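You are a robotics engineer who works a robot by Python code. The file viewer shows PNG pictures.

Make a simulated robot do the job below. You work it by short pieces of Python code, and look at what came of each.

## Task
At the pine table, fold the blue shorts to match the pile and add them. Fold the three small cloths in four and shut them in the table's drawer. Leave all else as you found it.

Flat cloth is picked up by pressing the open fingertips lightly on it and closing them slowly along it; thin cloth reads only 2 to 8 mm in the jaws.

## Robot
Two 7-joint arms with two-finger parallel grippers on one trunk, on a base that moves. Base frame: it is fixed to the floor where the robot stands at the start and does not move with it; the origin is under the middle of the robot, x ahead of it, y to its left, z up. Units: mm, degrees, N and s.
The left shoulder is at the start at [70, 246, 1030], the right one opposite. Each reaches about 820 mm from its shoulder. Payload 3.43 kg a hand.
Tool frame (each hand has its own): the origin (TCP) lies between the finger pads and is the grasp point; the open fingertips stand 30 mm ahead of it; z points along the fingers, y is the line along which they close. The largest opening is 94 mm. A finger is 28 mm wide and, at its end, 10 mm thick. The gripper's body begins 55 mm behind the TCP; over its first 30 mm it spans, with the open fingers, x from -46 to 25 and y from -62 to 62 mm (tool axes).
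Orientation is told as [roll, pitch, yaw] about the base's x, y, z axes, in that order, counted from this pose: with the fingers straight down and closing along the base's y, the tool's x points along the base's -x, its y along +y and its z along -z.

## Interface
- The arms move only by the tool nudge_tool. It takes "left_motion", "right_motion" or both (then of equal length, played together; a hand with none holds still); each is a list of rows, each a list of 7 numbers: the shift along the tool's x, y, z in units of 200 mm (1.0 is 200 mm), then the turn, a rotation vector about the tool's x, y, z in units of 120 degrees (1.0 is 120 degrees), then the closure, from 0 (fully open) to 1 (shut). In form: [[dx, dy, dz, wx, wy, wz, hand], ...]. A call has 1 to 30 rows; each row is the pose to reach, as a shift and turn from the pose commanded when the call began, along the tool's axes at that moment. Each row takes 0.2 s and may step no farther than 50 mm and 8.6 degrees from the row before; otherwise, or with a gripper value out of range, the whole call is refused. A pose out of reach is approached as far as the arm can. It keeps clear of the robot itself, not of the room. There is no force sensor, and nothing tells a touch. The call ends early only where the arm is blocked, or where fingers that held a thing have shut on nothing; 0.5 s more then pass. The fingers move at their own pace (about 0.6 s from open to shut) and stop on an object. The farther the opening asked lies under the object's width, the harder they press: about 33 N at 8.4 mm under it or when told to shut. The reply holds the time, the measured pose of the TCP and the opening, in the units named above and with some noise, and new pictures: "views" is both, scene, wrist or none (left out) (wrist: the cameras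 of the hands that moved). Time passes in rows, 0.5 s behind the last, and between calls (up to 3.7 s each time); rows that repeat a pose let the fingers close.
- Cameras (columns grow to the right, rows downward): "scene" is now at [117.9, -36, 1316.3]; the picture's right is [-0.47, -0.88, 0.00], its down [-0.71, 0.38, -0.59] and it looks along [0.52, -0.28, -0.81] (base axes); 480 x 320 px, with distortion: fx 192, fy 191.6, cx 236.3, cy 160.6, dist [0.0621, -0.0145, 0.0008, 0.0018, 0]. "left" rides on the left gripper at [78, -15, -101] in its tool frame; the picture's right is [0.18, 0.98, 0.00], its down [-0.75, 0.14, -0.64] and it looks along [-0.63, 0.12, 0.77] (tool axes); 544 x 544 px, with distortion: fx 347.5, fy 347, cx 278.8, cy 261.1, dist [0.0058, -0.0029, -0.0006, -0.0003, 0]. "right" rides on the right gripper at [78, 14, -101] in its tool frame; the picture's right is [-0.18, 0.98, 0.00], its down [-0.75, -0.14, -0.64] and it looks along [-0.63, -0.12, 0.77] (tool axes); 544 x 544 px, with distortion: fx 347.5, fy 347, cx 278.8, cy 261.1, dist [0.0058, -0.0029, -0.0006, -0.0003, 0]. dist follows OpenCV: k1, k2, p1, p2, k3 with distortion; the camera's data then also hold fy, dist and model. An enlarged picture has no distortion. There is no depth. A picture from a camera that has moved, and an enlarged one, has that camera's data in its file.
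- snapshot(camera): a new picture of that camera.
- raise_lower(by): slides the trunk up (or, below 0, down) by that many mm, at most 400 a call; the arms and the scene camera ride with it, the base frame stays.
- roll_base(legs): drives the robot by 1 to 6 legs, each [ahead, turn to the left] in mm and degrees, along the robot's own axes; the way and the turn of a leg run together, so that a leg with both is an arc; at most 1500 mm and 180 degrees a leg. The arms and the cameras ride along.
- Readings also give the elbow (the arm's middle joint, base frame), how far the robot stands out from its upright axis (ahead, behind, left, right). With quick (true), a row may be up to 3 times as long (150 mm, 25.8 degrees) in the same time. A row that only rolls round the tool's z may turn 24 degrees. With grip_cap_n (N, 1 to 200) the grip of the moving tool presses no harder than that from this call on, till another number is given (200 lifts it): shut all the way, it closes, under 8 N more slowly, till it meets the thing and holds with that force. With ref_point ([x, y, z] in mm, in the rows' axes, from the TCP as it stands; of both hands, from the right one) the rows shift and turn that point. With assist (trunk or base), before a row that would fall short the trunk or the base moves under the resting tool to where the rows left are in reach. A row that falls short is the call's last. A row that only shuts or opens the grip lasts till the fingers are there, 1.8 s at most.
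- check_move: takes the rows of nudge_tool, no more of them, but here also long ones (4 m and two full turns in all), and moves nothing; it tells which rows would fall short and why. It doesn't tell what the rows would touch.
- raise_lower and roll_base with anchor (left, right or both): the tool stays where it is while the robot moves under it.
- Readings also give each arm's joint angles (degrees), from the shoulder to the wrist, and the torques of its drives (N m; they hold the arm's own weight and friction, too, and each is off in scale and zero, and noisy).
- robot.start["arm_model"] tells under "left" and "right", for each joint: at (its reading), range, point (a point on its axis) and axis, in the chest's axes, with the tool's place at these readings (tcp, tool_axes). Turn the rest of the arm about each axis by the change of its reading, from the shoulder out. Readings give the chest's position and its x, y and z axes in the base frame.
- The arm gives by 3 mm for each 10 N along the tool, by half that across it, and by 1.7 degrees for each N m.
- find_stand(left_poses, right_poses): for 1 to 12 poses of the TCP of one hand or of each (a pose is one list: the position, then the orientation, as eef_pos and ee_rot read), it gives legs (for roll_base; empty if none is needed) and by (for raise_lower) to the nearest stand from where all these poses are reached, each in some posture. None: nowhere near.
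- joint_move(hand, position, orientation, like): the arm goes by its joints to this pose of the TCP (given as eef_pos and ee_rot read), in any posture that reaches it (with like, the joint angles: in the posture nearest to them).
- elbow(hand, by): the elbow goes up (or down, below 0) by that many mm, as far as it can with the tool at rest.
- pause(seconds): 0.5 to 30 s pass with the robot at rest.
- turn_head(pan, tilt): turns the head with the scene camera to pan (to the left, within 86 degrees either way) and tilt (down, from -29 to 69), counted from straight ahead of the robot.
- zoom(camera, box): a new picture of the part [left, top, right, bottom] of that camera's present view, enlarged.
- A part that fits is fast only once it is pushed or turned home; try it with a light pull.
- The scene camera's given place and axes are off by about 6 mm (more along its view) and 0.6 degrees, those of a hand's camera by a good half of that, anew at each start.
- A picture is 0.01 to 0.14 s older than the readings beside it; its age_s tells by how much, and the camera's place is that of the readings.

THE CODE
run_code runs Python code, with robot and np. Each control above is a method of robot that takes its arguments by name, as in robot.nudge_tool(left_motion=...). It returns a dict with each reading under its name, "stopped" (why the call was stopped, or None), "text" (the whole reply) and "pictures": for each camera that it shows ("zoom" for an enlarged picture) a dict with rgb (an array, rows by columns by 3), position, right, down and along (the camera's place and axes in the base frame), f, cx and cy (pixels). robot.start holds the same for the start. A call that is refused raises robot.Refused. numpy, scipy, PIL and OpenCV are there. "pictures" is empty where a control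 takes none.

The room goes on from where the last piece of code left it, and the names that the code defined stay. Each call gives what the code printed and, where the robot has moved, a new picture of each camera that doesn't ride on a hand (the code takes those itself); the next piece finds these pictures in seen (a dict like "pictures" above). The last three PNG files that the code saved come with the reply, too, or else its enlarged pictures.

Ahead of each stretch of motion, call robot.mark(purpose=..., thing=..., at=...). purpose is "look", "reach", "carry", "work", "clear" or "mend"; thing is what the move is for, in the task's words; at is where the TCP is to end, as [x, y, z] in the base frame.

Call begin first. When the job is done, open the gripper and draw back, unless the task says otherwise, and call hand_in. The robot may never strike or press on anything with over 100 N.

Request:
begin()

```text
The code runs in /workdir/runs/start0.
time_s: 0.0
left_eef_pos: [529.2, -30.8, 980.0]
left_ee_rot: [-0.1, 0.0, 0.0]
left_gripper_width: 94.1
left_joint angles: [119.9, 3.8, 70.8, 66.8, 90.2, 106.4, -156.5]
left_joint torques: [15.65, 2.71, 5.84, -6.68, 0.03, 0.08, -0.23]
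left_elbow: [327.0, 238.0, 1166.0]
right_eef_pos: [404.2, -425.4, 940.3]
right_ee_rot: [-0.5, 0.1, 0.3]
right_gripper_width: 94.1
right_joint angles: [155.6, -13.8, -40.8, 113.9, 48.9, -68.9, -33.3]
right_joint torques: [10.9, -2.84, -3.3, -6.12, 0.05, -0.07, -0.05]
right_elbow: [208.0, -196.0, 1281.0]
trunk travel left (down, up): [-610.0, 230.0]
robot x, y, heading: [2.4, 2.2, -0.2]
stands out: [580.0, 270.0, 310.0, 490.0]
chest position: [0.2, -0.1, 1029.6]
chest axes: [[1.0, 0.0, -0.0002], [0.0, 1.0, 0.0001], [0.0002, -0.0001, 1.0]]
head pan, tilt: [-27.9, 54.0]
at 0 s; pictures: scene
```

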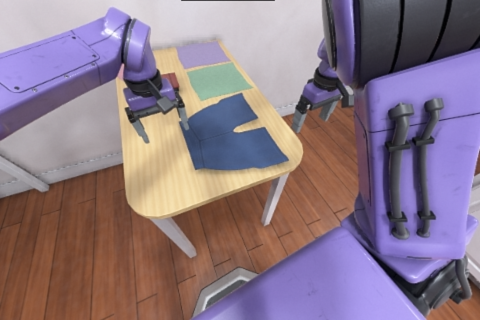

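```python
import json
from PIL import Image
print(robot.start.keys())
print({k:v for k,v in robot.start.items() if k not in ('pictures','text')})
def save(p,name,scale=1):
    im=Image.fromarray(p['rgb'])
    if scale!=1: im=im.resize((int(im.width*scale),int(im.height*scale)),Image.LANCZOS)
    im.save(name)
z=robot.zoom(camera='scene',box=[100,20,330,235]); 
print({k:v for k,v in z['pictures']['zoom'].items() if k!='rgb'}, z['pictures']['zoom']['rgb'].shape)
save(z['pictures']['zoom'],'z.png')
l=robot.snapshot(camera='left'); r=robot.snapshot(camera='right')
save(l['pictures']['left'],'l.png'); save(r['pictures']['right'],'r.png')
print({k:v for k,v in l['pictures']['left'].items() if k!='rgb'})
```

```text
dict_keys(['stopped', 'text', 'time_s', 'left_eef_pos', 'left_ee_rot', 'left_gripper_width', 'left_joint angles', 'left_joint torques', 'left_elbow', 'right_eef_pos', 'right_ee_rot', 'right_gripper_width', 'right_joint angles', 'right_joint torques', 'right_elbow', 'trunk travel left (down, up)', 'robot x, y, heading', 'stands out', 'chest position', 'chest axes', 'head pan, tilt', 'pictures', 'arm_model'])
{'stopped': None, 'time_s': 0.0, 'left_eef_pos': [529.2, -30.8, 980.0], 'left_ee_rot': [-0.1, 0.0, 0.0], 'left_gripper_width': 94.1, 'left_joint angles': [119.9, 3.8, 70.8, 66.8, 90.2, 106.4, -156.5], 'left_joint torques': [15.65, 2.71, 5.84, -6.68, 0.03, 0.08, -0.23], 'left_elbow': [327.0, 238.0, 1166.0], 'right_eef_pos': [404.2, -425.4, 940.3], 'right_ee_rot': [-0.5, 0.1, 0.3], 'right_gripper_width': 94.1, 'right_joint angles': [155.6, -13.8, -40.8, 113.9, 48.9, -68.9, -33.3], 'right_joint torques': [10.9, -2.84, -3.3, -6.12, 0.05, -0.07, -0.05], 'right_elbow': [208.0, -196.0, 1281.0], 'trunk travel left (down, up)': [-610.0, 230.0], 'robot x, y, heading': [2.4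, 2.2, -0.2], 'stands out': [580.0, 270.0, 310.0, 490.0], 'chest position': [0.2, -0.1, 1029.6], 'chest axes': [[1.0, 0.0, -0.0002], [0.0, 1.0, 0.0001], [0.0002, -0.0001, 1.0]], 'head pan, tilt': [-27.9, 54.0], 'arm_model': {'left': {'at': [119.91, 3.81, 70.78, 66.8, 90.18, 106.4, -156.54], 'range': [[-66.0, 170.0], [-23.0, 147.0], [-147.0, 147.0], [2.0, 144.0], [-164.0, 164.0], [-164.0, 164.0], [-172.0, 172.0]], 'point': [[69.8, 177.2, 0.1], [69.8, 246.4, 0.1], [144.9, 252.2, 43.3], [326.7, 237.7, 136.6], [405.7, 160.6, 149.2], [528.9, -30.4, 140.7], [528.9, -30.4, 85.7]], 'axis': [[0.0, -1.0, 0.0001], [-0.4989, 0.0001, 0.8667], [-0.8648, -0.0665, -0.4977], [0.4521, 0.3285, -0.8293], [-0.5416, 0.8398, 0.0374], [0.344, 0.7952, 0.4992], [-0.0001, 0.0012, 1.0]], 'slides': [False, False, False, False, False, False, False], 'tcp': [528.9, -30.6, -49.3], 'tool_axes': [[-1.0, -0.0008, -0.0001], [-0.0008, 1.0, -0.0012], [0.0001, -0.0012, -1.0]]}, 'right': {'at': [155.63, -13.76, -40.8, 113.94, 48.93, -68.91, -33.32], 'range': [[-66.0, 170.0], [-23.0, 147.0], [-147.0, 147.0], [2.0, 144.0], [-164.0, 164.0], [-164.0, 164.0], [-172.0, 172.0]], 'point': [[69.8, -177.0, 0.1], [69.8, -246.2, 0.1], [104.6, -225.5, 77.0], [208.2, -196.1, 251.2], [284.4, -269.7, 218.1], [404.2, -423.6, 101.0], [404.1, -424.1, 46.0]], 'axis': [[0.0, -1.0, 0.0001], [0.911, 0.0, -0.4124], [0.4006, 0.2379, 0.8848], [0.521, 0.7353, -0.4336], [0.5264, -0.6766, -0.5149], [-0.4717, -0.7306, -0.4936], [-0.0009, -0.0084, -1.0]], 'slides': [False, False, False, False, False, False, False], 'tcp': [404.0, -425.2, -89.0], 'tool_axes': [[-1.0, -0.006, 0.001], [-0.006, 0.9999, -0.0084], [-0.0009, -0.0084, -1.0]]}}}
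{'position': array([ 117.9,  -36. , 1316.3]), 'right': array([-0.4682, -0.8836,  0.    ]), 'down': array([-0.7146,  0.3787, -0.5881]), 'along': array([ 0.5197, -0.2754, -0.8088]), 'f': 291.1, 'cx': 271.0, 'cy': 208.0, 'age_s': 0.031} (320, 480, 3)
{'position': array([ 451.2,  -45.5, 1080.3]), 'right': array([-1.831e-01,  9.831e-01, -8.000e-04]), 'down': array([0.7541, 0.1409, 0.6415]), 'along': array([ 0.6307,  0.1169, -0.7672]), 'f': 347.5, 'cx': 278.8, 'cy': 261.1, 'fy': 347.0, 'dist': array([ 0.0058, -0.0029, -0.0006, -0.0003,  0.    ]), 'model': 'radial', 'age_s': 0.037}
at 0 s; pictures: z.png, l.png, r.png
```

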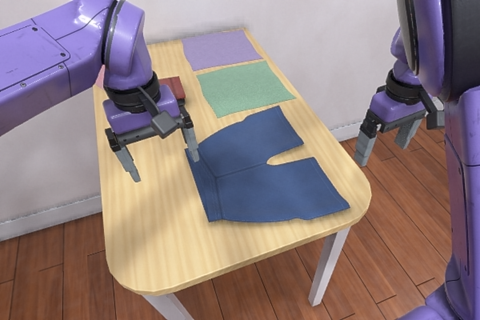

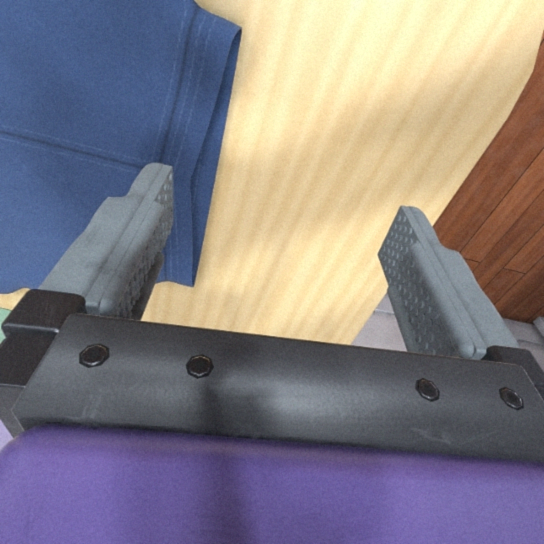

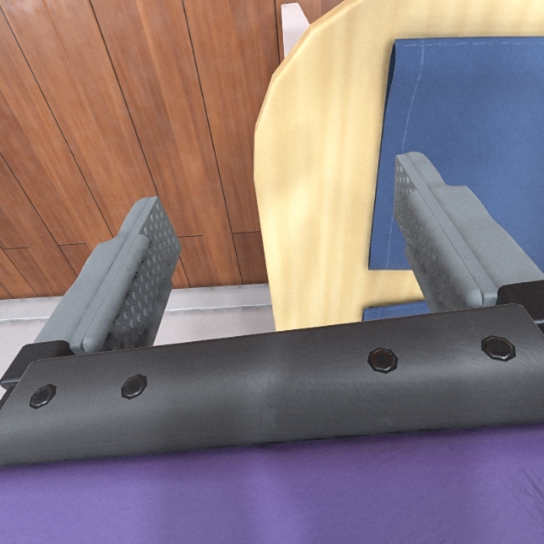

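```python
z=robot.zoom(camera='scene',box=[110,25,260,125]); save(z['pictures']['zoom'],'z1.png',2)
z=robot.zoom(camera='scene',box=[115,140,310,270]); save(z['pictures']['zoom'],'z2.png',2)
s=robot.snapshot(camera='scene'); save(s['pictures']['scene'],'s.png',2.5)
S0=s['pictures']['scene']; L0=l['pictures']['left']; R0=r['pictures']['right']
print({k:v for k,v in S0.items() if k!='rgb'})
print({k:v for k,v in R0.items() if k!='rgb'})
```

```text
{'position': array([ 117.9,  -36. , 1316.3]), 'right': array([-0.4682, -0.8836,  0.    ]), 'down': array([-0.7146,  0.3787, -0.5881]), 'along': array([ 0.5197, -0.2754, -0.8088]), 'f': 192.0, 'cx': 236.3, 'cy': 160.6, 'fy': 191.6, 'dist': array([ 0.0621, -0.0145,  0.0008,  0.0018,  0.    ]), 'model': 'radial', 'age_s': 0.031}
{'position': array([ 326.2, -410. , 1041.6]), 'right': array([ 0.1801,  0.9837, -0.0084]), 'down': array([ 0.7551, -0.1328,  0.6421]), 'along': array([ 0.6304, -0.1219, -0.7666]), 'f': 347.5, 'cx': 278.8, 'cy': 261.1, 'fy': 347.0, 'dist': array([ 0.0058, -0.0029, -0.0006, -0.0003,  0.    ]), 'model': 'radial', 'age_s': 0.029}
at 0 s; pictures: z1.png, z2.png, s.png
```

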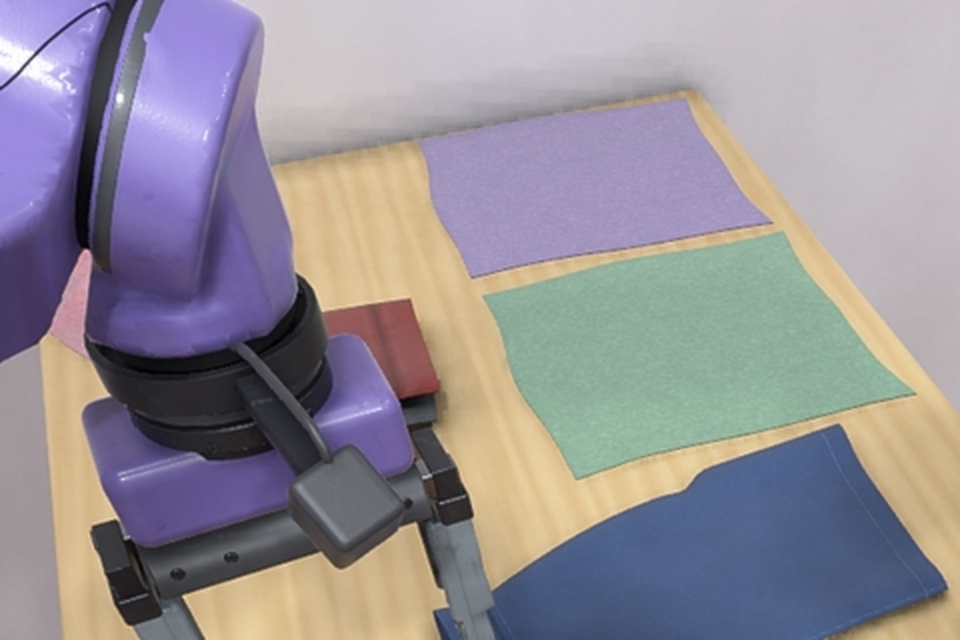

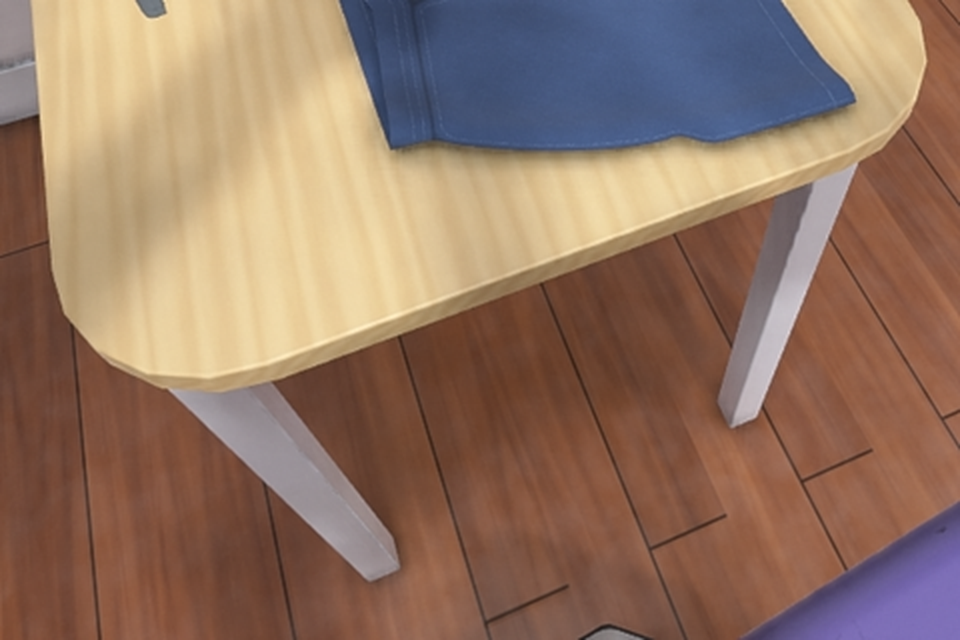

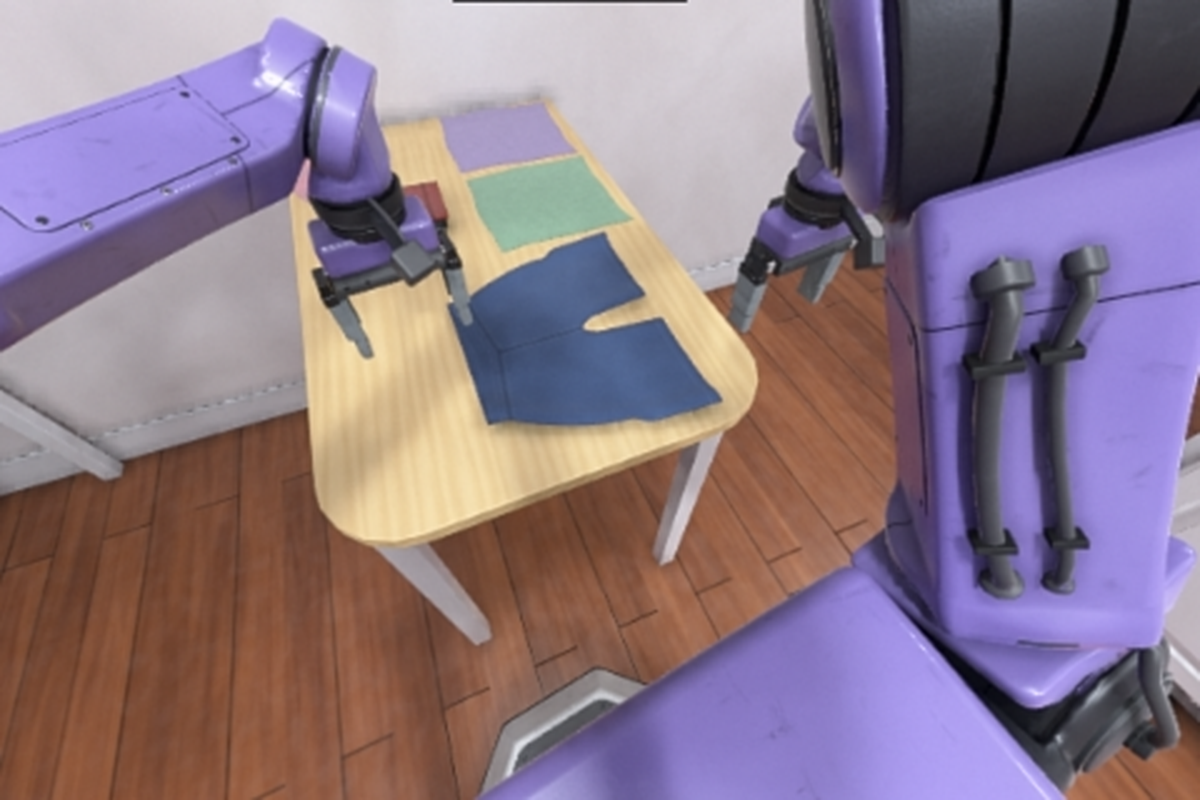

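```python
import cv2
from scipy.spatial.transform import Rotation as Rot
def ray(p,u,v):
    fx=p['f']; fy=p.get('fy',fx)
    if 'dist' in p and p['dist'] is not None:
        K=np.array([[fx,0,p['cx']],[0,fy,p['cy']],[0,0,1.]])
        xy=cv2.undistortPointsIter(np.array([[[u,v]]],float),K,np.array(p['dist'],float),None,None,(3,100,1e-9))[0,0] if hasattr(cv2,'undistortPointsIter') else cv2.undistortPoints(np.array([[[u,v]]],float),K,np.array(p['dist'],float))[0,0]
    else: xy=np.array([(u-p['cx'])/fx,(v-p['cy'])/fy])
    d=xy[0]*np.array(p['right'])+xy[1]*np.array(p['down'])+np.array(p['along'])
    return np.array(p['position'],float), d/np.linalg.norm(d)
def onz(p,u,v,z):
    o,d=ray(p,u,v); return o+d*(z-o[2])/d[2]
def tri(*obs):
    A=np.zeros((3,3));b=np.zeros(3);rs=[]
    for p,u,v in obs:
        o,d=ray(p,u,v);M=np.eye(3)-np.outer(d,d);A+=M;b+=M@o;rs.append((o,M))
    x=np.linalg.solve(A,b)
    return x.round(1),[round(float(np.linalg.norm(M@(x-o))),1) for o,M in rs]
def proj(p,X):
    X=np.atleast_2d(np.array(X,float))-p['position']
    c=np.stack([X@p['right'],X@p['down'],X@p['along']],1)
    x=c[:,0]/c[:,2];y=c[:,1]/c[:,2]
    if 'dist' in p and p['dist'] is not None:
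        k1,k2,p1,p2,k3=p['dist'];r2=x*x+y*y;f=1+k1*r2+k2*r2*r2+k3*r2**3
        x,y=x*f+2*p1*x*y+p2*(r2+2*x*x), y*f+p1*(r2+2*y*y)+2*p2*x*y
    uv=np.stack([p['f']*x+p['cx'],p.get('fy',p['f'])*y+p['cy']],1)
    uv[c[:,2]<=1]=-1e4
    return uv
def ortho(p,z,x0,x1,y0,y1,s=1.0,name=None,grid=50):
    # top view: up = +x, left = +y
    xs=np.arange(x1,x0,-1/s);ys=np.arange(y1,y0,-1/s)
    X,Y=np.meshgrid(xs,ys,indexing='ij')
    uv=proj(p,np.stack([X.ravel(),Y.ravel(),np.full(X.size,z)],1)).astype(np.float32)
    im=cv2.remap(p['rgb'],uv[:,0].reshape(X.shape),uv[:,1].reshape(X.shape),cv2.INTER_CUBIC).copy()
    if grid:
        ov=im.copy()
        for x in np.arange(np.ceil(x0/grid)*grid,x1,grid):
            r=int(round((x1-x)*s));cv2.line(ov,(0,r),(im.shape[1],r),(0,0,0),1)
        for y in np.arange(np.ceil(y0/grid)*grid,y1,grid):
            c=int(round((y1-y)*s));cv2.line(ov,(c,0),(c,im.shape[0]),(0,0,0),1)
        im=cv2.addWeighted(ov,0.22,im,0.78,0)
        for x in np.arange(np.ceil(x0/grid)*grid,x1,grid):
            r=int(round((x1-x)*s));cv2.putText(im,str(int(x)),(2,r-2),0,0.4,(255,0,0),1)
        for y in np.arange(np.ceil(y0/grid)*grid,y1,grid):
            c=int(round((y1-y)*s));cv2.putText(im,str(int(y)),(c+2,12),0,0.4,(255,0,0),1)
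    if name: Image.fromarray(im).save(name)
    return im
# near waist corner, near hem corners
print(tri((S0,490/2.5,424/2.5),(L0,241,28)))
print(tri((S0,721/2.5,401/2.5),(R0,395,39)))
print(tri((S0,663/2.5,318/2.5),(R0,369,269)))
print(tri((S0,449/2.5,304/2.5),(L0,193,286)))
print('legs',onz(S0,483/2.5,642/2.5,0),onz(S0,665/2.5,564/2.5,0), 'wall',onz(S0,200/2.5,440/2.5,0),onz(S0,720/2.5,287/2.5,0))
```

```text
(array([486.6, -73.9, 788.4]), [7.9, 7.9])
(array([ 364.5, -354.8,  814.8]), [1.9, 1.9])
(array([ 526.6, -371.5,  818.7]), [3.6, 3.6])
(array([ 890.1, -120. ,  649.5]), [5.5, 5.5])
legs [442.0391188   92.15064423   0.        ] [ 389.86187552 -406.60880892    0.        ] wall [1403.78177467  661.60105962    0.        ] [ 1227.59289125 -1217.94916392     0.        ]
at 0 s; pictures: none, as the robot has not moved
```

```python
Z1=robot.zoom(camera='scene',box=[100,20,330,235])['pictures']['zoom']
a=ortho(Z1,812,200,1400,-600,300,0.8,'o1.png',100)
b=ortho(L0,812,250,800,-500,200,1,None);c=ortho(R0,812,250,800,-500,200,1,None);d=ortho(Z1,812,250,800,-500,200,1,None)
Image.fromarray(np.vstack([np.hstack([b,c]),np.hstack([d,(b//3+c//3+d//3)])])).save('o2.png')
```

```text
at 0 s; pictures: o1.png, o2.png
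```

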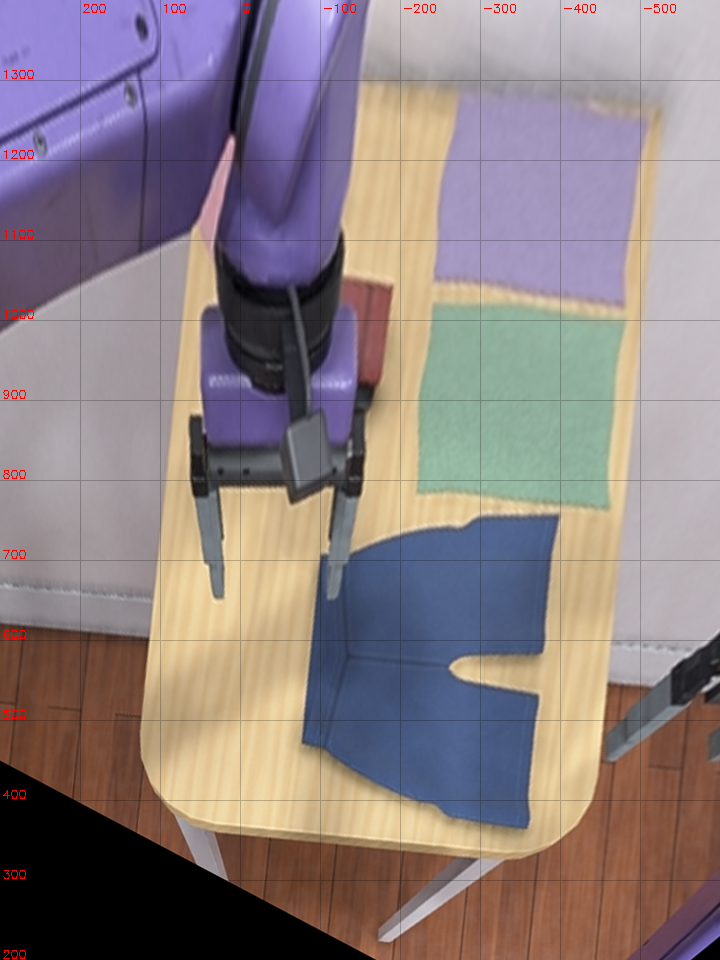

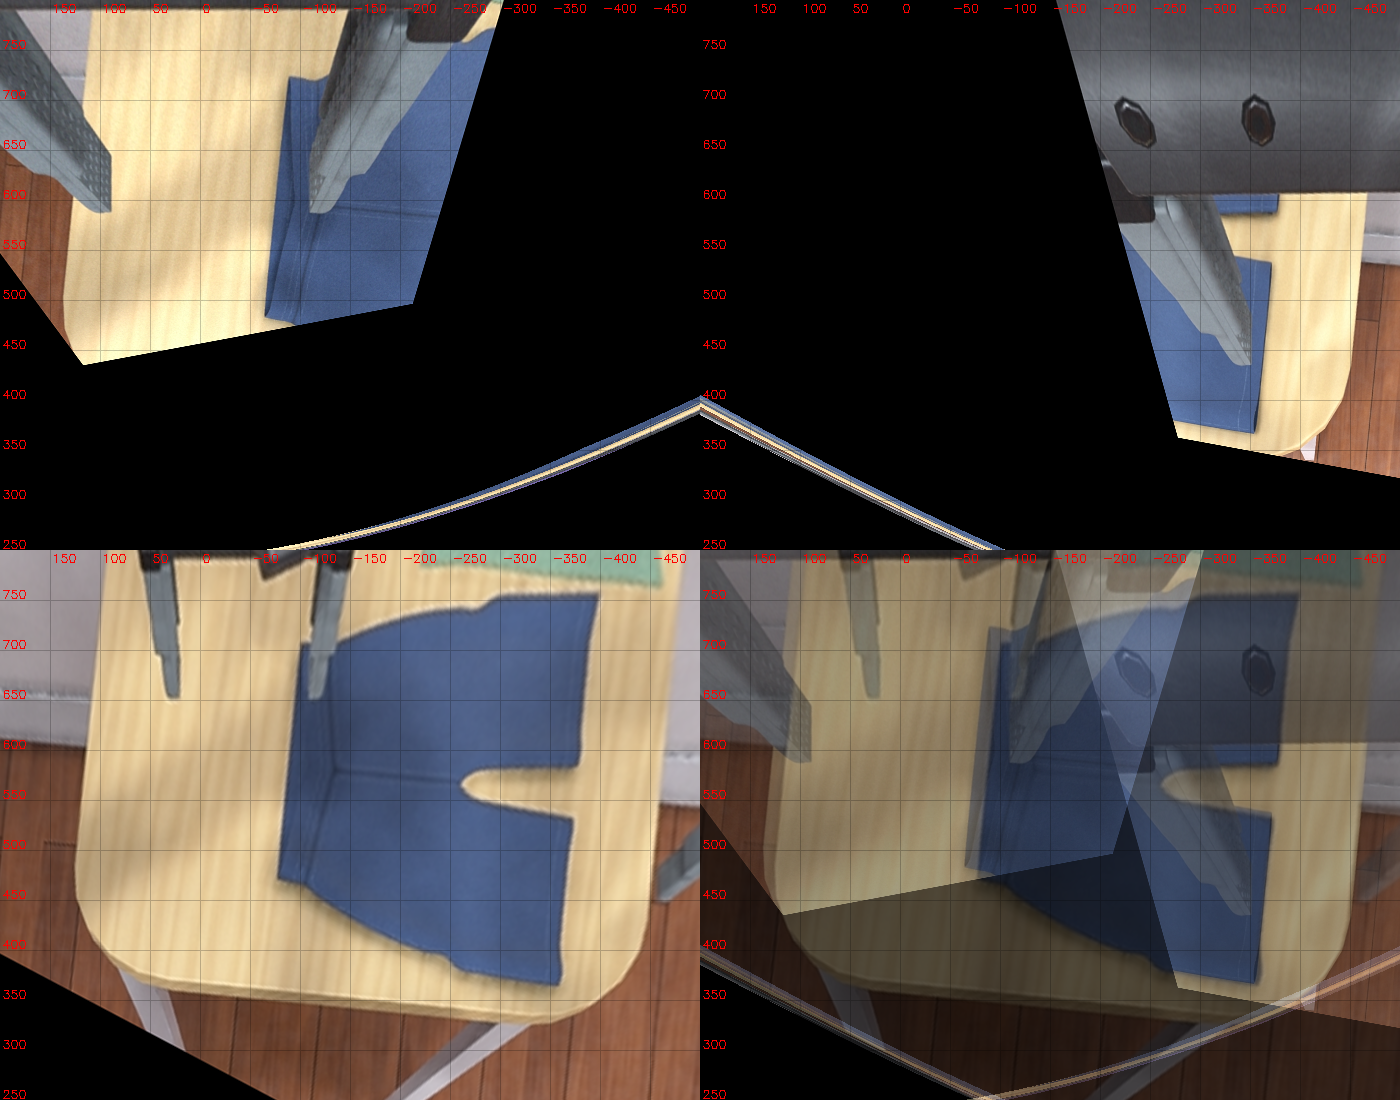

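```python
robot.mark(purpose='look',thing='the pine table and the floor beside it',at=[529,-31,980])
h=robot.turn_head(pan=25,tilt=45)
S1=h['pictures']['scene']; save(S1,'s.png',2.5)
print(h['text'])
```

```text
time_s: 1.6
left_eef_pos: [529.2, -30.8, 980.0]
left_ee_rot: [-0.1, 0.0, 0.0]
left_gripper_width: 94.1
left_joint angles: [119.9, 3.8, 70.8, 66.8, 90.2, 106.4, -156.5]
left_joint torques: [15.96, 3.46, 5.84, -6.92, 0.05, 0.07, -0.26]
left_elbow: [327.0, 238.0, 1166.0]
right_eef_pos: [404.2, -425.4, 940.3]
right_ee_rot: [-0.5, 0.1, 0.3]
right_gripper_width: 94.1
right_joint angles: [155.6, -13.8, -40.8, 113.9, 48.9, -68.9, -33.3]
right_joint torques: [10.87, -3.17, -3.17, -6.09, 0.05, -0.02, -0.1]
right_elbow: [208.0, -196.0, 1281.0]
trunk travel left (down, up): [-610.0, 230.0]
robot x, y, heading: [2.4, 2.2, -0.2]
stands out: [580.0, 270.0, 310.0, 490.0]
chest position: [0.1, -0.1, 1029.6]
chest axes: [[1.0, 0.0, -0.0001], [0.0, 1.0, 0.0001], [0.0001, -0.0001, 1.0]]
head pan, tilt: [25.0, 45.1]
at 2 s; pictures: scene, s.png
```

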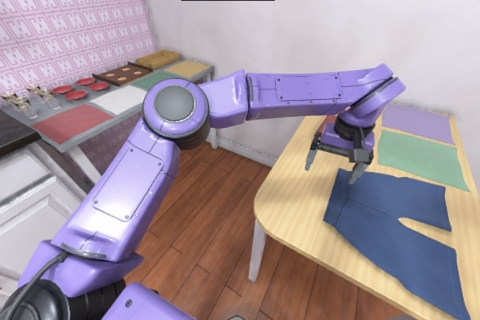

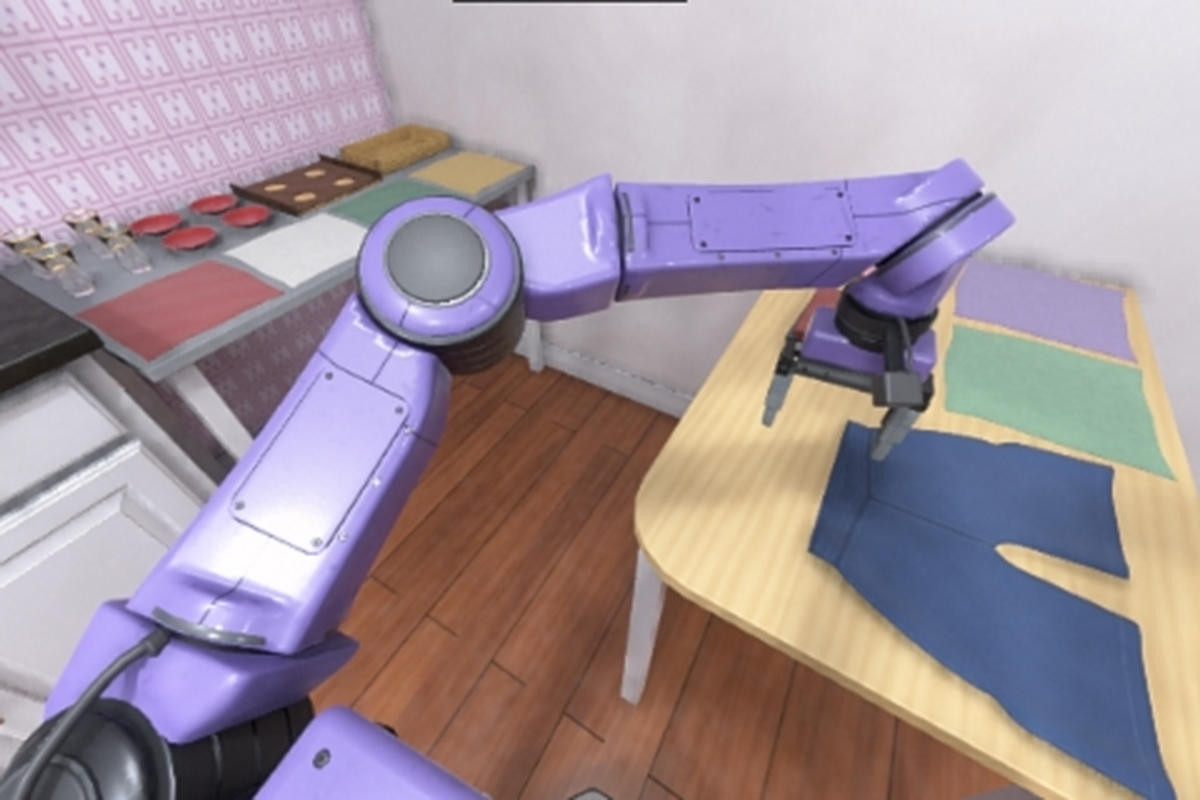

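```python
print('leg far',onz(S1,537/2.5,370/2.5,0))
for zz in (750,800,850): print(zz,onz(S1,155/2.5,380/2.5,zz),onz(S1,533/2.5,168/2.5,zz), onz(S1,100/2.5,345/2.5,900))
h=robot.turn_head(pan=-75,tilt=35)
S2=h['pictures']['scene']; save(S2,'s.png',2.5)
```

```text
leg far [1402.40950283  877.96721268    0.        ]
750 [381.99039795 982.31637856 750.        ] [1539.75311808  900.415459    750.        ] [331.4801196  871.12638167 900.        ]
800 [360.01852043 900.57373056 800.        ] [1417.78446045  825.746651    800.        ] [331.4801196  871.12638167 900.        ]
850 [338.0466429  818.83108256 850.        ] [1295.81580282  751.077843    850.        ] [331.4801196  871.12638167 900.        ]
at 4 s; pictures: scene, s.png
```

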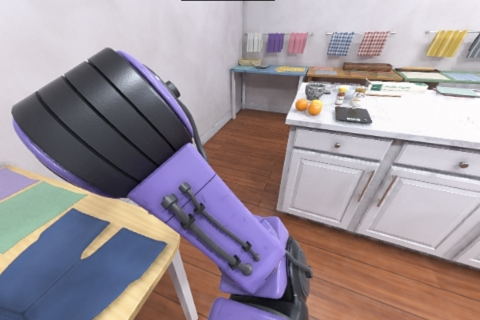

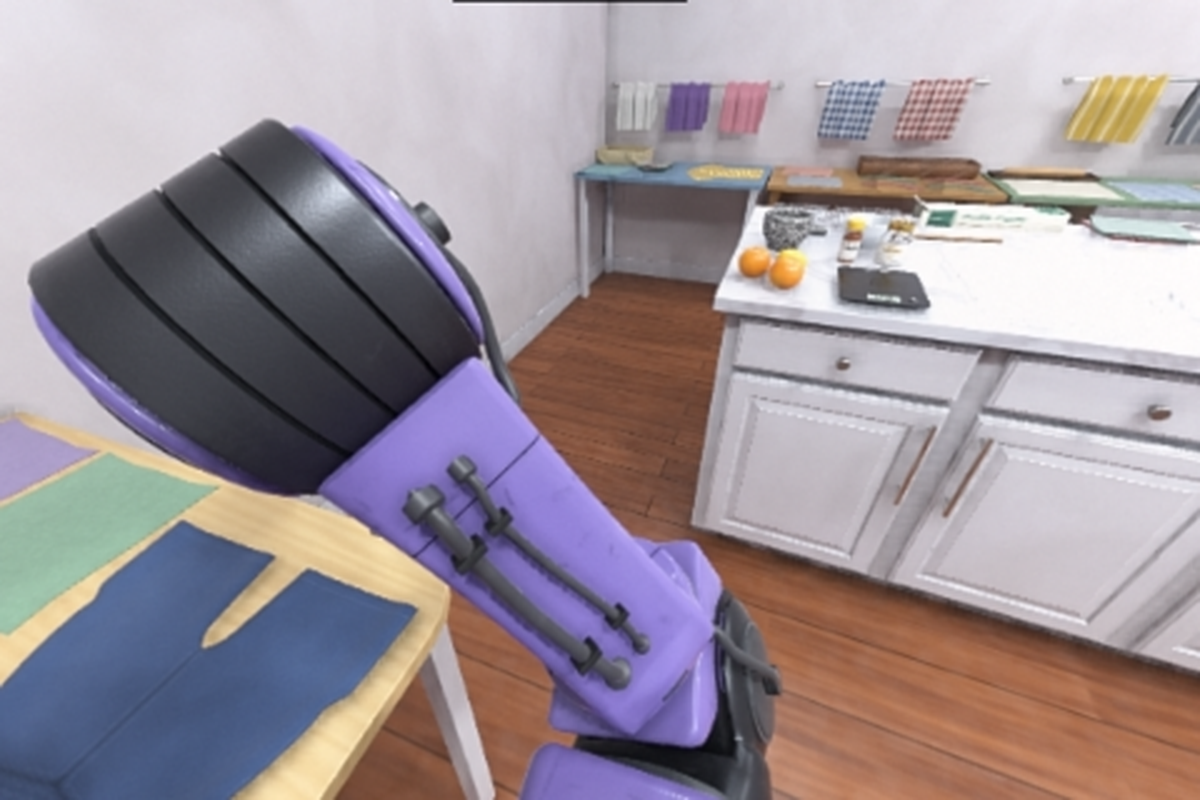

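```python
print('island',onz(S2,693/2.5,526/2.5,0),onz(S2,1130/2.5,648/2.5,0),onz(S2,715/2.5,308/2.5,900),onz(S2,1195/2.5,365/2.5,900))
print('wall',onz(S2,510/2.5,360/2.5,0),onz(S2,580/2.5,293/2.5,0))
ims=[ortho(p,812,250,1400,-600,250,0.55,None,100) for p in (S0,S1,S2)]
Image.fromarray(np.hstack(ims)).save('o1.png')
print(tri((S0,490/2.5,424/2.5),(S1,808/2.5,549/2.5)))
print(S1['position'],S2['position'])
```

```text
island [   24.71896177 -1295.53788619     0.        ] [-1143.53540021 -1197.35631404     0.        ] [   68.32697908 -1125.84392017   900.        ] [ -719.75029546 -1076.35314109   900.        ]
wall [ 1114.44545769 -2218.21505676     0.        ] [ 1005.6176624  -3243.26515714     0.        ]
(array([522.3, -86.1, 746.1]), [4.9, 4.9])
[ 127.6   35.9 1328.9] [  74.4  -89.8 1344.7]
at 4 s; pictures: o1.png
```

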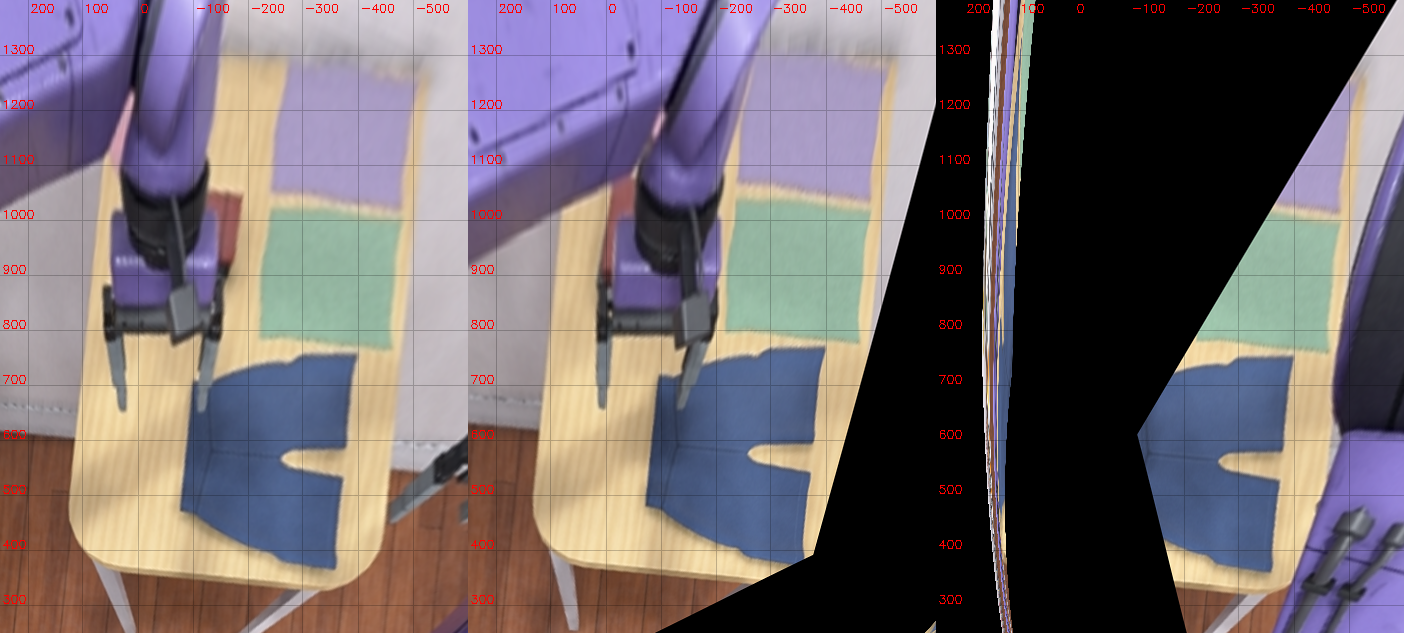

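```python
for zz in (150,200,250,300): print(zz,[onz(S0,u/2.5,v/2.5,zz)[:2].round() for u,v in [(595,668),(645,685),(505,722),(480,795)]])
AM=robot.start['arm_model']
RZ0=np.diag([-1.,1,-1])
def Rof(rpy): return Rot.from_euler('xyz',rpy,degrees=True).as_matrix()@RZ0
def rpyof(R): return Rot.from_matrix(R@RZ0).as_euler('xyz',degrees=True)
def fk(h,q,full=False):
    m=AM[h];R=np.eye(3);t=np.zeros(3);pts=[];axs=[]
    for i in range(7):
        a=np.array(m['axis'][i]);a=a/np.linalg.norm(a);p=np.array(m['point'][i])
        pts.append(R@p+t);axs.append(R@a)
        Ri=Rot.from_rotvec(a*np.radians(q[i]-m['at'][i])).as_matrix()
        t=R@(p-Ri@p)+t;R=R@Ri
    P=R@np.array(m['tcp'])+t;T=R@np.array(m['tool_axes']).T
    return (P,T,np.array(pts),np.array(axs)) if full else (P,T)
ST={}
def upd(r):
    global LAST
    if 'left_eef_pos' in r: LAST=r; ST.update({k:v for k,v in r.items() if k not in('pictures',)})
    return r
upd(h)
def chest(): return np.array(ST['chest position']),np.array(ST['chest axes']).T
def ik(hd,P,R,q0=None,C=None,it=150):
    c,A=chest() if C is None else C
    P=A.T@(np.array(P)-c);R=A.T@R
    q=np.array(ST[hd+'_joint angles'] if q0 is None else q0,float);rg=np.array(AM[hd]['range']);mid=rg.mean(1);hw=(rg[:,1]-rg[:,0])/2
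    for k in range(it):
        p,T,pts,ax=fk(hd,q,True)
        e=np.r_[P-p,200*Rot.from_matrix(R@T.T).as_rotvec()]
        J=np.vstack([np.cross(ax,p-pts).T,200*ax.T])
        Ji=J.T@np.linalg.inv(J@J.T+25*np.eye(6))
        u=(q-mid)/hw;g=-np.sign(u)*np.maximum(np.abs(u)-0.85,0)*0.3
        dq=Ji@e+(np.eye(7)-Ji@J)@g
        dq*=min(1,0.15/max(1e-9,np.abs(dq).max()))
        q=np.clip(q+np.degrees(dq),rg[:,0],rg[:,1])
        if np.linalg.norm(e)<0.3 and np.abs(dq).max()<2e-3: break
    p,T,pts,ax=fk(hd,q,True)
    return q,np.linalg.norm(e),(pts@A.T+c)
def stand(x,y,hd,z=1029.6): return np.array([x,y,z]),Rot.from_euler('z',hd,degrees=True).as_matrix()
print(fk('left',ST['left_joint angles']))
for dx in (0,60,110):
  C=stand(dx,0,0)
  for hd,P,rp in [('left',[490,-90,840],[0,0,0]),('left',[700,-105,845],[0,0,0]),('right',[390,-340,840],[0,0,0]),('right',[735,-375,845],[0,0,0])]:
    q,e,pts=ik(hd,P,Rof(rp),C=C);print(dx,hd,P,q.round(),round(e,1),pts[3].round())
```

```text
150 [array([ 247., -114.]), array([ 173., -192.]), array([251.,  87.]), array([171., 168.])]
200 [array([ 242., -111.]), array([ 171., -185.]), array([245.,  82.]), array([169., 159.])]
250 [array([ 236., -107.]), array([ 168., -178.]), array([239.,  77.]), array([167., 150.])]
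300 [array([ 231., -104.]), array([ 166., -172.]), array([234.,  71.]), array([164., 141.])]
(array([528.74679279, -30.79570585, -49.30987771]), array([[-9.99999562e-01, -1.18680160e-03, -3.44948864e-04],
       [-1.18612763e-03,  9.99999050e-01, -1.60379760e-03],
       [ 3.45891236e-04, -1.60330768e-03, -9.99999379e-01]]))
0 left [490, -90, 840] [ 107.   -2.   69.   73.   86.   90. -137.] 0.0 [ 349.  206. 1102.]
0 left [700, -105, 845] [  98.  -19.   59.   15.  101.   95. -168.] 91.3 [ 334.  127. 1052.]
0 right [390, -340, 840] [155. -13. -23. 127.  46. -45. -33.] 0.0 [ 215. -193. 1276.]
0 right [735, -375, 845] [  95.   10.  -27.    7.   54. -100.   18.] 49.7 [ 353. -312. 1028.]
60 left [490, -90, 840] [ 109.    1.   71.   87.   85.   87. -125.] 0.0 [ 407.  224. 1115.]
60 left [700, -105, 845] [  97.  -20.   57.   15.   98.  100. -168.] 79.3 [ 394.  126. 1046.]
60 right [390, -340, 840] [161. -15. -25. 139.  49. -41. -42.] 0.0 [ 246. -182. 1289.]
60 right [735, -375, 845] [104.   5. -29.  29.  56. -94.  10.] 0.1 [ 415. -284. 1077.]
110 left [490, -90, 840] [ 110.    3.   73.   97.   84.   86. -116.] 0.0 [ 455.  231. 1122.]
110 left [700, -105, 845] [  93.  -23.   74.   15.   74.  107. -172.] 38.9 [ 435.  107. 1036.]
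110 right [390, -340, 840] [168. -16. -27. 144.  48. -38. -48.] 44.1 [ 266. -179. 1299.]
110 right [735, -375, 845] [119.  -4. -31.  60.  54. -78.  -5.] 0.1 [ 447. -244. 1146.]
at 4 s; pictures: none, as the robot has not moved
```

```python
robot.mark(purpose='reach',thing='the blue shorts',at=[529,-31,980])
h=upd(robot.turn_head(pan=-10,tilt=50))
h=upd(robot.roll_base(legs=[[115,-8]],anchor='both'))
print(h['text'])
S3=h['pictures']['scene']; save(S3,'s.png',2.5)
L1=robot.snapshot(camera='left')['pictures']['left'];R1=robot.snapshot(camera='right')['pictures']['right']
```

```text
time_s: 7.8
left_eef_pos: [527.2, -29.7, 980.0]
left_ee_rot: [-0.1, 0.0, 0.1]
left_gripper_width: 94.1
left_joint angles: [123.8, 17.3, 73.4, 90.1, 90.0, 103.0, -141.1]
left_joint torques: [14.84, 2.52, 6.37, -6.25, 0.08, 0.16, -0.27]
left_elbow: [393.0, 279.0, 1181.0]
right_eef_pos: [403.4, -424.2, 940.3]
right_ee_rot: [-0.5, 0.1, 0.5]
right_gripper_width: 94.1
right_joint angles: [162.4, -18.4, -37.6, 123.1, 47.9, -66.7, -37.7]
right_joint torques: [8.98, -1.8, -2.89, -6.32, 0.02, -0.11, 0.01]
right_elbow: [224.0, -187.0, 1290.0]
trunk travel left (down, up): [-610.0, 230.0]
robot x, y, heading: [61.0, -3.5, -4.5]
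stands out: [530.0, 270.0, 370.0, 460.0]
chest position: [60.8, -2.2, 1029.6]
chest axes: [[0.9972, -0.0743, -0.0007], [0.0743, 0.9972, 0.0], [0.0007, 0.0, 1.0]]
head pan, tilt: [-10.1, 49.9]
cut short: leg 1
at 8 s; pictures: scene, s.png
```

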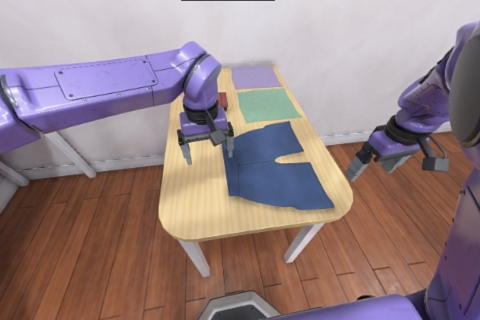

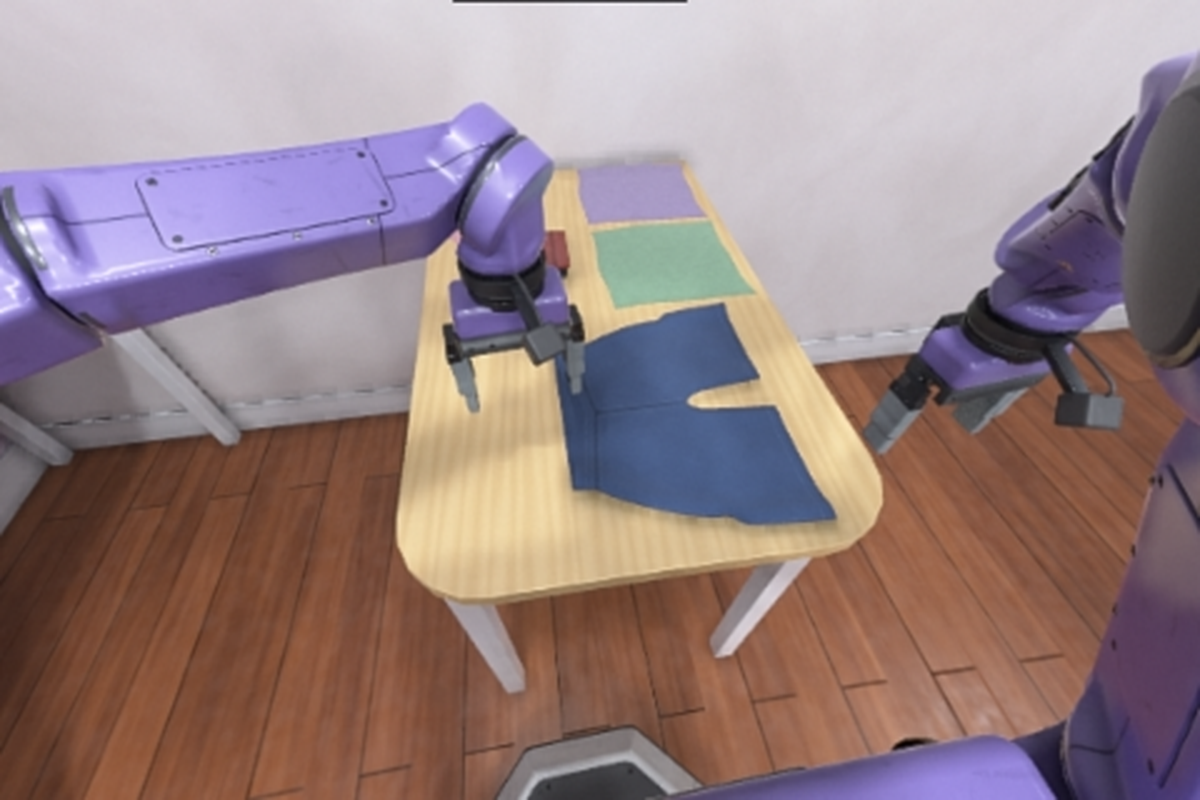

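```python
print(h['stopped'])
def iks(hd,P,R,C=None,n=40,seed=0):
    rg=np.array(AM[hd]['range']);rs=np.random.RandomState(seed);out=[]
    for i in range(n):
        q0=rg[:,0]+(rg[:,1]-rg[:,0])*(0.1+0.8*rs.rand(7))
        q,e,pts=ik(hd,P,R,q0,C,it=80)
        if e<2: out.append((q,pts[3]))
    return sorted(out,key=lambda a:(np.sign(a[0][5]),a[1][2]))
C=stand(118,-9,-8)
for hd,P,rp in [('right',[378,-338,842],[0,0,85]),('right',[725,-372,845],[0,0,85]),('left',[690,-110,845],[0,0,85])]:
    print(hd,P)
    for q,el in iks(hd,P,Rof(rp),C,n=25): print('  ',q.round(),el.round())
```

```text
None
right [378, -338, 842]
right [725, -372, 845]
   [  90.   32.   92.   54.  -55. -111.  -35.] [ 394. -426. 1030.]
   [  98.   31.   74.   54.  -46. -102.  -40.] [ 394. -423. 1059.]
   [106.  28.  57.  54. -35. -94. -45.] [ 396. -412. 1088.]
   [107.  27.  55.  54. -33. -93. -46.] [ 396. -410. 1092.]
   [111.  25.  45.  54. -26. -89. -50.] [ 398. -399. 1106.]
   [115. -13. -31.  54.  60. -83. -87.] [ 427. -250. 1128.]
   [119.  -5. -14.  54.  38. -78. -81.] [ 420. -283. 1144.]
   [119.  -4. -12.  54.  36. -78. -80.] [ 419. -288. 1145.]
   [  71.  -20. -132.   54. -104.  135.   14.] [ 433. -225.  959.]
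   [ 85.  32. 102.  54.  42. 116.  70.] [ 394. -424. 1012.]
   [ 88.  32.  96.  54.  48. 113.  72.] [ 394. -426. 1022.]
   [109.  26.  51.  54.  95.  91.  78.] [ 397. -406. 1098.]
   [119.  10.  12.  54. 141.  78.  69.] [ 409. -342. 1144.]
left [690, -110, 845]
   [  69.   -5.  130.   57.  -78. -140. -166.] [487. 141. 944.]
   [  76.   -0.  116.   57.  -70. -130. -169.] [498. 158. 971.]
   [  80.    2.  109.   57.  -65. -124. -171.] [503. 165. 988.]
   [  81.    2.  106.   57.  -64. -122. -172.] [504. 167. 993.]
   [119. -12.  34.  57.  -4. -78. 154.] [ 464.  113. 1145.]
   [122. -16.  27.  57.   5. -77. 149.] [ 453.   98. 1151.]
   [ 69.  -4. 129.  57.  -5. 140. -94.] [487. 142. 945.]
   [ 74.  -1. 120.  57.  10. 133. -86.] [496. 154. 963.]
   [ 83.   2. 104.  57.  35. 120. -75.] [505. 168. 999.]
   [ 93.   3.  86.  57.  60. 107. -67.] [ 507.  172. 1041.]
   [ 96.   3.  81.  57.  67. 104. -66.] [ 506.  170. 1055.]
   [101.   2.  73.  57.  78.  98. -64.] [ 503.  166. 1074.]
   [104.   1.  67.  57.  86.  95. -64.] [ 500.  162. 1086.]
   [109.  -3.  56.  57. 100.  88. -64.] [ 491.  150. 1110.]
   [114.  -7.  46.  57. 115.  83. -66.] [ 480.  134. 1129.]
   [115.  -8.  43.  57. 118.  82. -67.] [ 477.  130. 1132.]
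at 8 s; pictures: none, as the robot has not moved
```

```python
from scipy.interpolate import PchipInterpolator
from scipy.spatial.transform import Slerp
CMD={}
def sync(hands=('left','right')):
    for hd in hands:
        g=CMD[hd][2] if hd in CMD else 0.0
        CMD[hd]=(np.array(ST[hd+'_eef_pos'],float),Rof(ST[hd+'_ee_rot']),g)
def G(w): return float(np.clip(1-w/94.,0,1))
def brief(r):
    s='t %.1f stop %s'%(r['time_s'],r['stopped'])
    for hd in('left','right'):
        s+='\n %s %s %s w %.1f q %s el %s'%(hd,r[hd+'_eef_pos'],r[hd+'_ee_rot'],r[hd+'_gripper_width'],np.round(r[hd+'_joint angles']).astype(int).tolist(),r[hd+'_elbow'])
    s+='\n base %s chest z %.1f'%(r['robot x, y, heading'],r['chest position'][2])
    known=('time_s','left_','right_','trunk travel','robot x','stands out','chest','head pan')
    ex=[l for l in r['text'].split('\n') if not l.startswith(known)]
    print(s,*ex,sep='\n')
def plan(left=None,right=None,v=40,a=7.5,ease=True,nmin=1):
    W={k:w for k,w in(('left',left),('right',right)) if w is not None}
    K={}
    for hd,w in W.items():
        L=[CMD[hd]]
        for P,R,g in w:
            P=L[-1][0] if P is None else np.array(P,float)
            R=L[-1][1] if R is None else (Rof(R) if np.ndim(R)==1 else np.array(R))
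            L.append((P,R,L[-1][2] if g is None else g))
        K[hd]=L
    m=len(next(iter(K.values())));vs=np.broadcast_to(v,m-1)
    T=[0]
    for i in range(1,m):
        d=0.3
        for L in K.values():
            d=max(d,np.linalg.norm(L[i][0]-L[i-1][0])/vs[i-1],np.degrees(Rot.from_matrix(L[i-1][1].T@L[i][1]).magnitude())/a)
        T.append(T[-1]+d)
    T=np.array(T);n=max(nmin,int(np.ceil(T[-1]+(1 if ease and T[-1]>2 else 0))))
    while True:
        w=np.ones(n)
        if ease and n>2: w[0]=w[-1]=0.5
        ts=np.minimum(np.cumsum(w)/w.sum()*T[-1],T[-1]);out={};ok=True
        for hd,L in K.items():
            Ps=PchipInterpolator(T,np.array([l[0] for l in L]))(ts)
            Rs=Slerp(T,Rot.from_matrix(np.array([l[1] for l in L])))(ts).as_matrix()
            gs=np.interp(ts,T,[l[2] for l in L]);out[hd]=list(zip(Ps,Rs,gs))
            pp=[L[0]]+out[hd]
            for i in range(n):
                if np.linalg.norm(pp[i+1][0]-pp[i][0])>49 or np.degrees(Rot.from_matrix(pp[i][1].T@pp[i+1][1]).magnitude())>8.4: ok=False
        if ok: return out
        n+=1
def rows(hd,L):
    P0,R0_,_=CMD[hd]
    return [[*map(float,R0_.T@(P-P0)/200),*map(float,np.degrees(Rot.from_matrix(R0_.T@R).as_rotvec())/120),float(np.clip(g,0,1))] for P,R,g in L]
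def check(pl):
    r=robot.check_move(**{hd+'_motion':rows(hd,L[:30]) for hd,L in pl.items()})
    print(len(next(iter(pl.values()))),'rows:',r['text'])
    return r
def sim(pl,C=None):
    for hd,L in pl.items():
        q=np.array(ST[hd+'_joint angles']);worst=0;els=[]
        for P,R,g in L:
            q,e,pts=ik(hd,P,R,q,C,it=40);worst=max(worst,e);els.append(pts[3])
        print(hd,'end q',q.round(),'worst',round(worst,1),'elbow',np.min(els,0).round(),np.max(els,0).round())
def run(pl,views='none',quiet=False,**kw):
    n=len(next(iter(pl.values())))
    for i in range(0,n,30):
        part={hd:L[i:i+30] for hd,L in pl.items()}
        r=upd(robot.nudge_tool(**{hd+'_motion':rows(hd,L) for hd,L in part.items()},views=views if i+30>=n else 'none',**kw))
        bad=False
        for hd,L in part.items():
            CMD[hd]=(np.array(L[-1][0]),np.array(L[-1][1]),float(L[-1][2]))
            err=np.array(r[hd+'_eef_pos'])-CMD[hd][0]
            if np.linalg.norm(err)>12: bad=True;print('OFF',hd,err.round(1))
        if r['stopped'] or bad:
            brief(r);sync(list(part));raise RuntimeError('stopped early')
    if not quiet: brief(r)
    return r
def go(left=None,right=None,v=40,a=7.5,ease=True,nmin=1,**kw): return run(plan(left,right,v,a,ease,nmin),**kw)
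def mosaic(box,k=6):
    # tiles of enlarged pictures -> one undistorted high-res pinhole picture
    W,H=480/k,320/k;tiles=[]
    nx=max(1,int(np.ceil((box[2]-box[0])/(W*0.85))));ny=max(1,int(np.ceil((box[3]-box[1])/(H*0.85))))
    for x in np.linspace(box[0],max(box[0],box[2]-W),nx):
        for y in np.linspace(box[1],max(box[1],box[3]-H),ny):
            x_=min(max(x,0),480-W);y_=min(max(y,0),320-H)
            tiles.append(robot.zoom(camera='scene',box=[float(x_),float(y_),float(x_+W),float(y_+H)])['pictures']['zoom'])
    return tiles
robot.mark(purpose='reach',thing='the blue shorts',at=[527,-30,980])
h=upd(robot.raise_lower(by=100,anchor='both'));brief(h)
h=upd(robot.roll_base(legs=[[35,-2.5]],anchor='both'));brief(h)
sync()
S4=h['pictures']['scene']
```

```text
t 10.0 stop None
 left [526.2, -29.5, 979.3] [-0.1, -0.1, 0.1] w 94.1 q [114, 18, 70, 96, 85, 91, -132] el [415.0, 281.0, 1236.0]
 right [403.2, -424.1, 939.7] [-0.4, 0.0, 0.6] w 94.1 q [151, -11, -33, 126, 50, -47, -50] el [274.0, -224.0, 1368.0]
 base [61.0, -3.5, -4.4] chest z 1128.3
t 11.9 stop None
 left [526.0, -29.2, 980.5] [-0.2, -0.2, -0.1] w 94.1 q [116, 24, 70, 106, 84, 90, -124] el [454.0, 292.0, 1242.0]
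 right [402.5, -424.4, 940.2] [-0.5, 0.0, 0.6] w 94.1 q [155, -13, -31, 131, 50, -45, -52] el [283.9, -227.0, 1376.0]
 base [94.4, -6.1, -6.6] chest z 1128.3
at 12 s; pictures: scene
```

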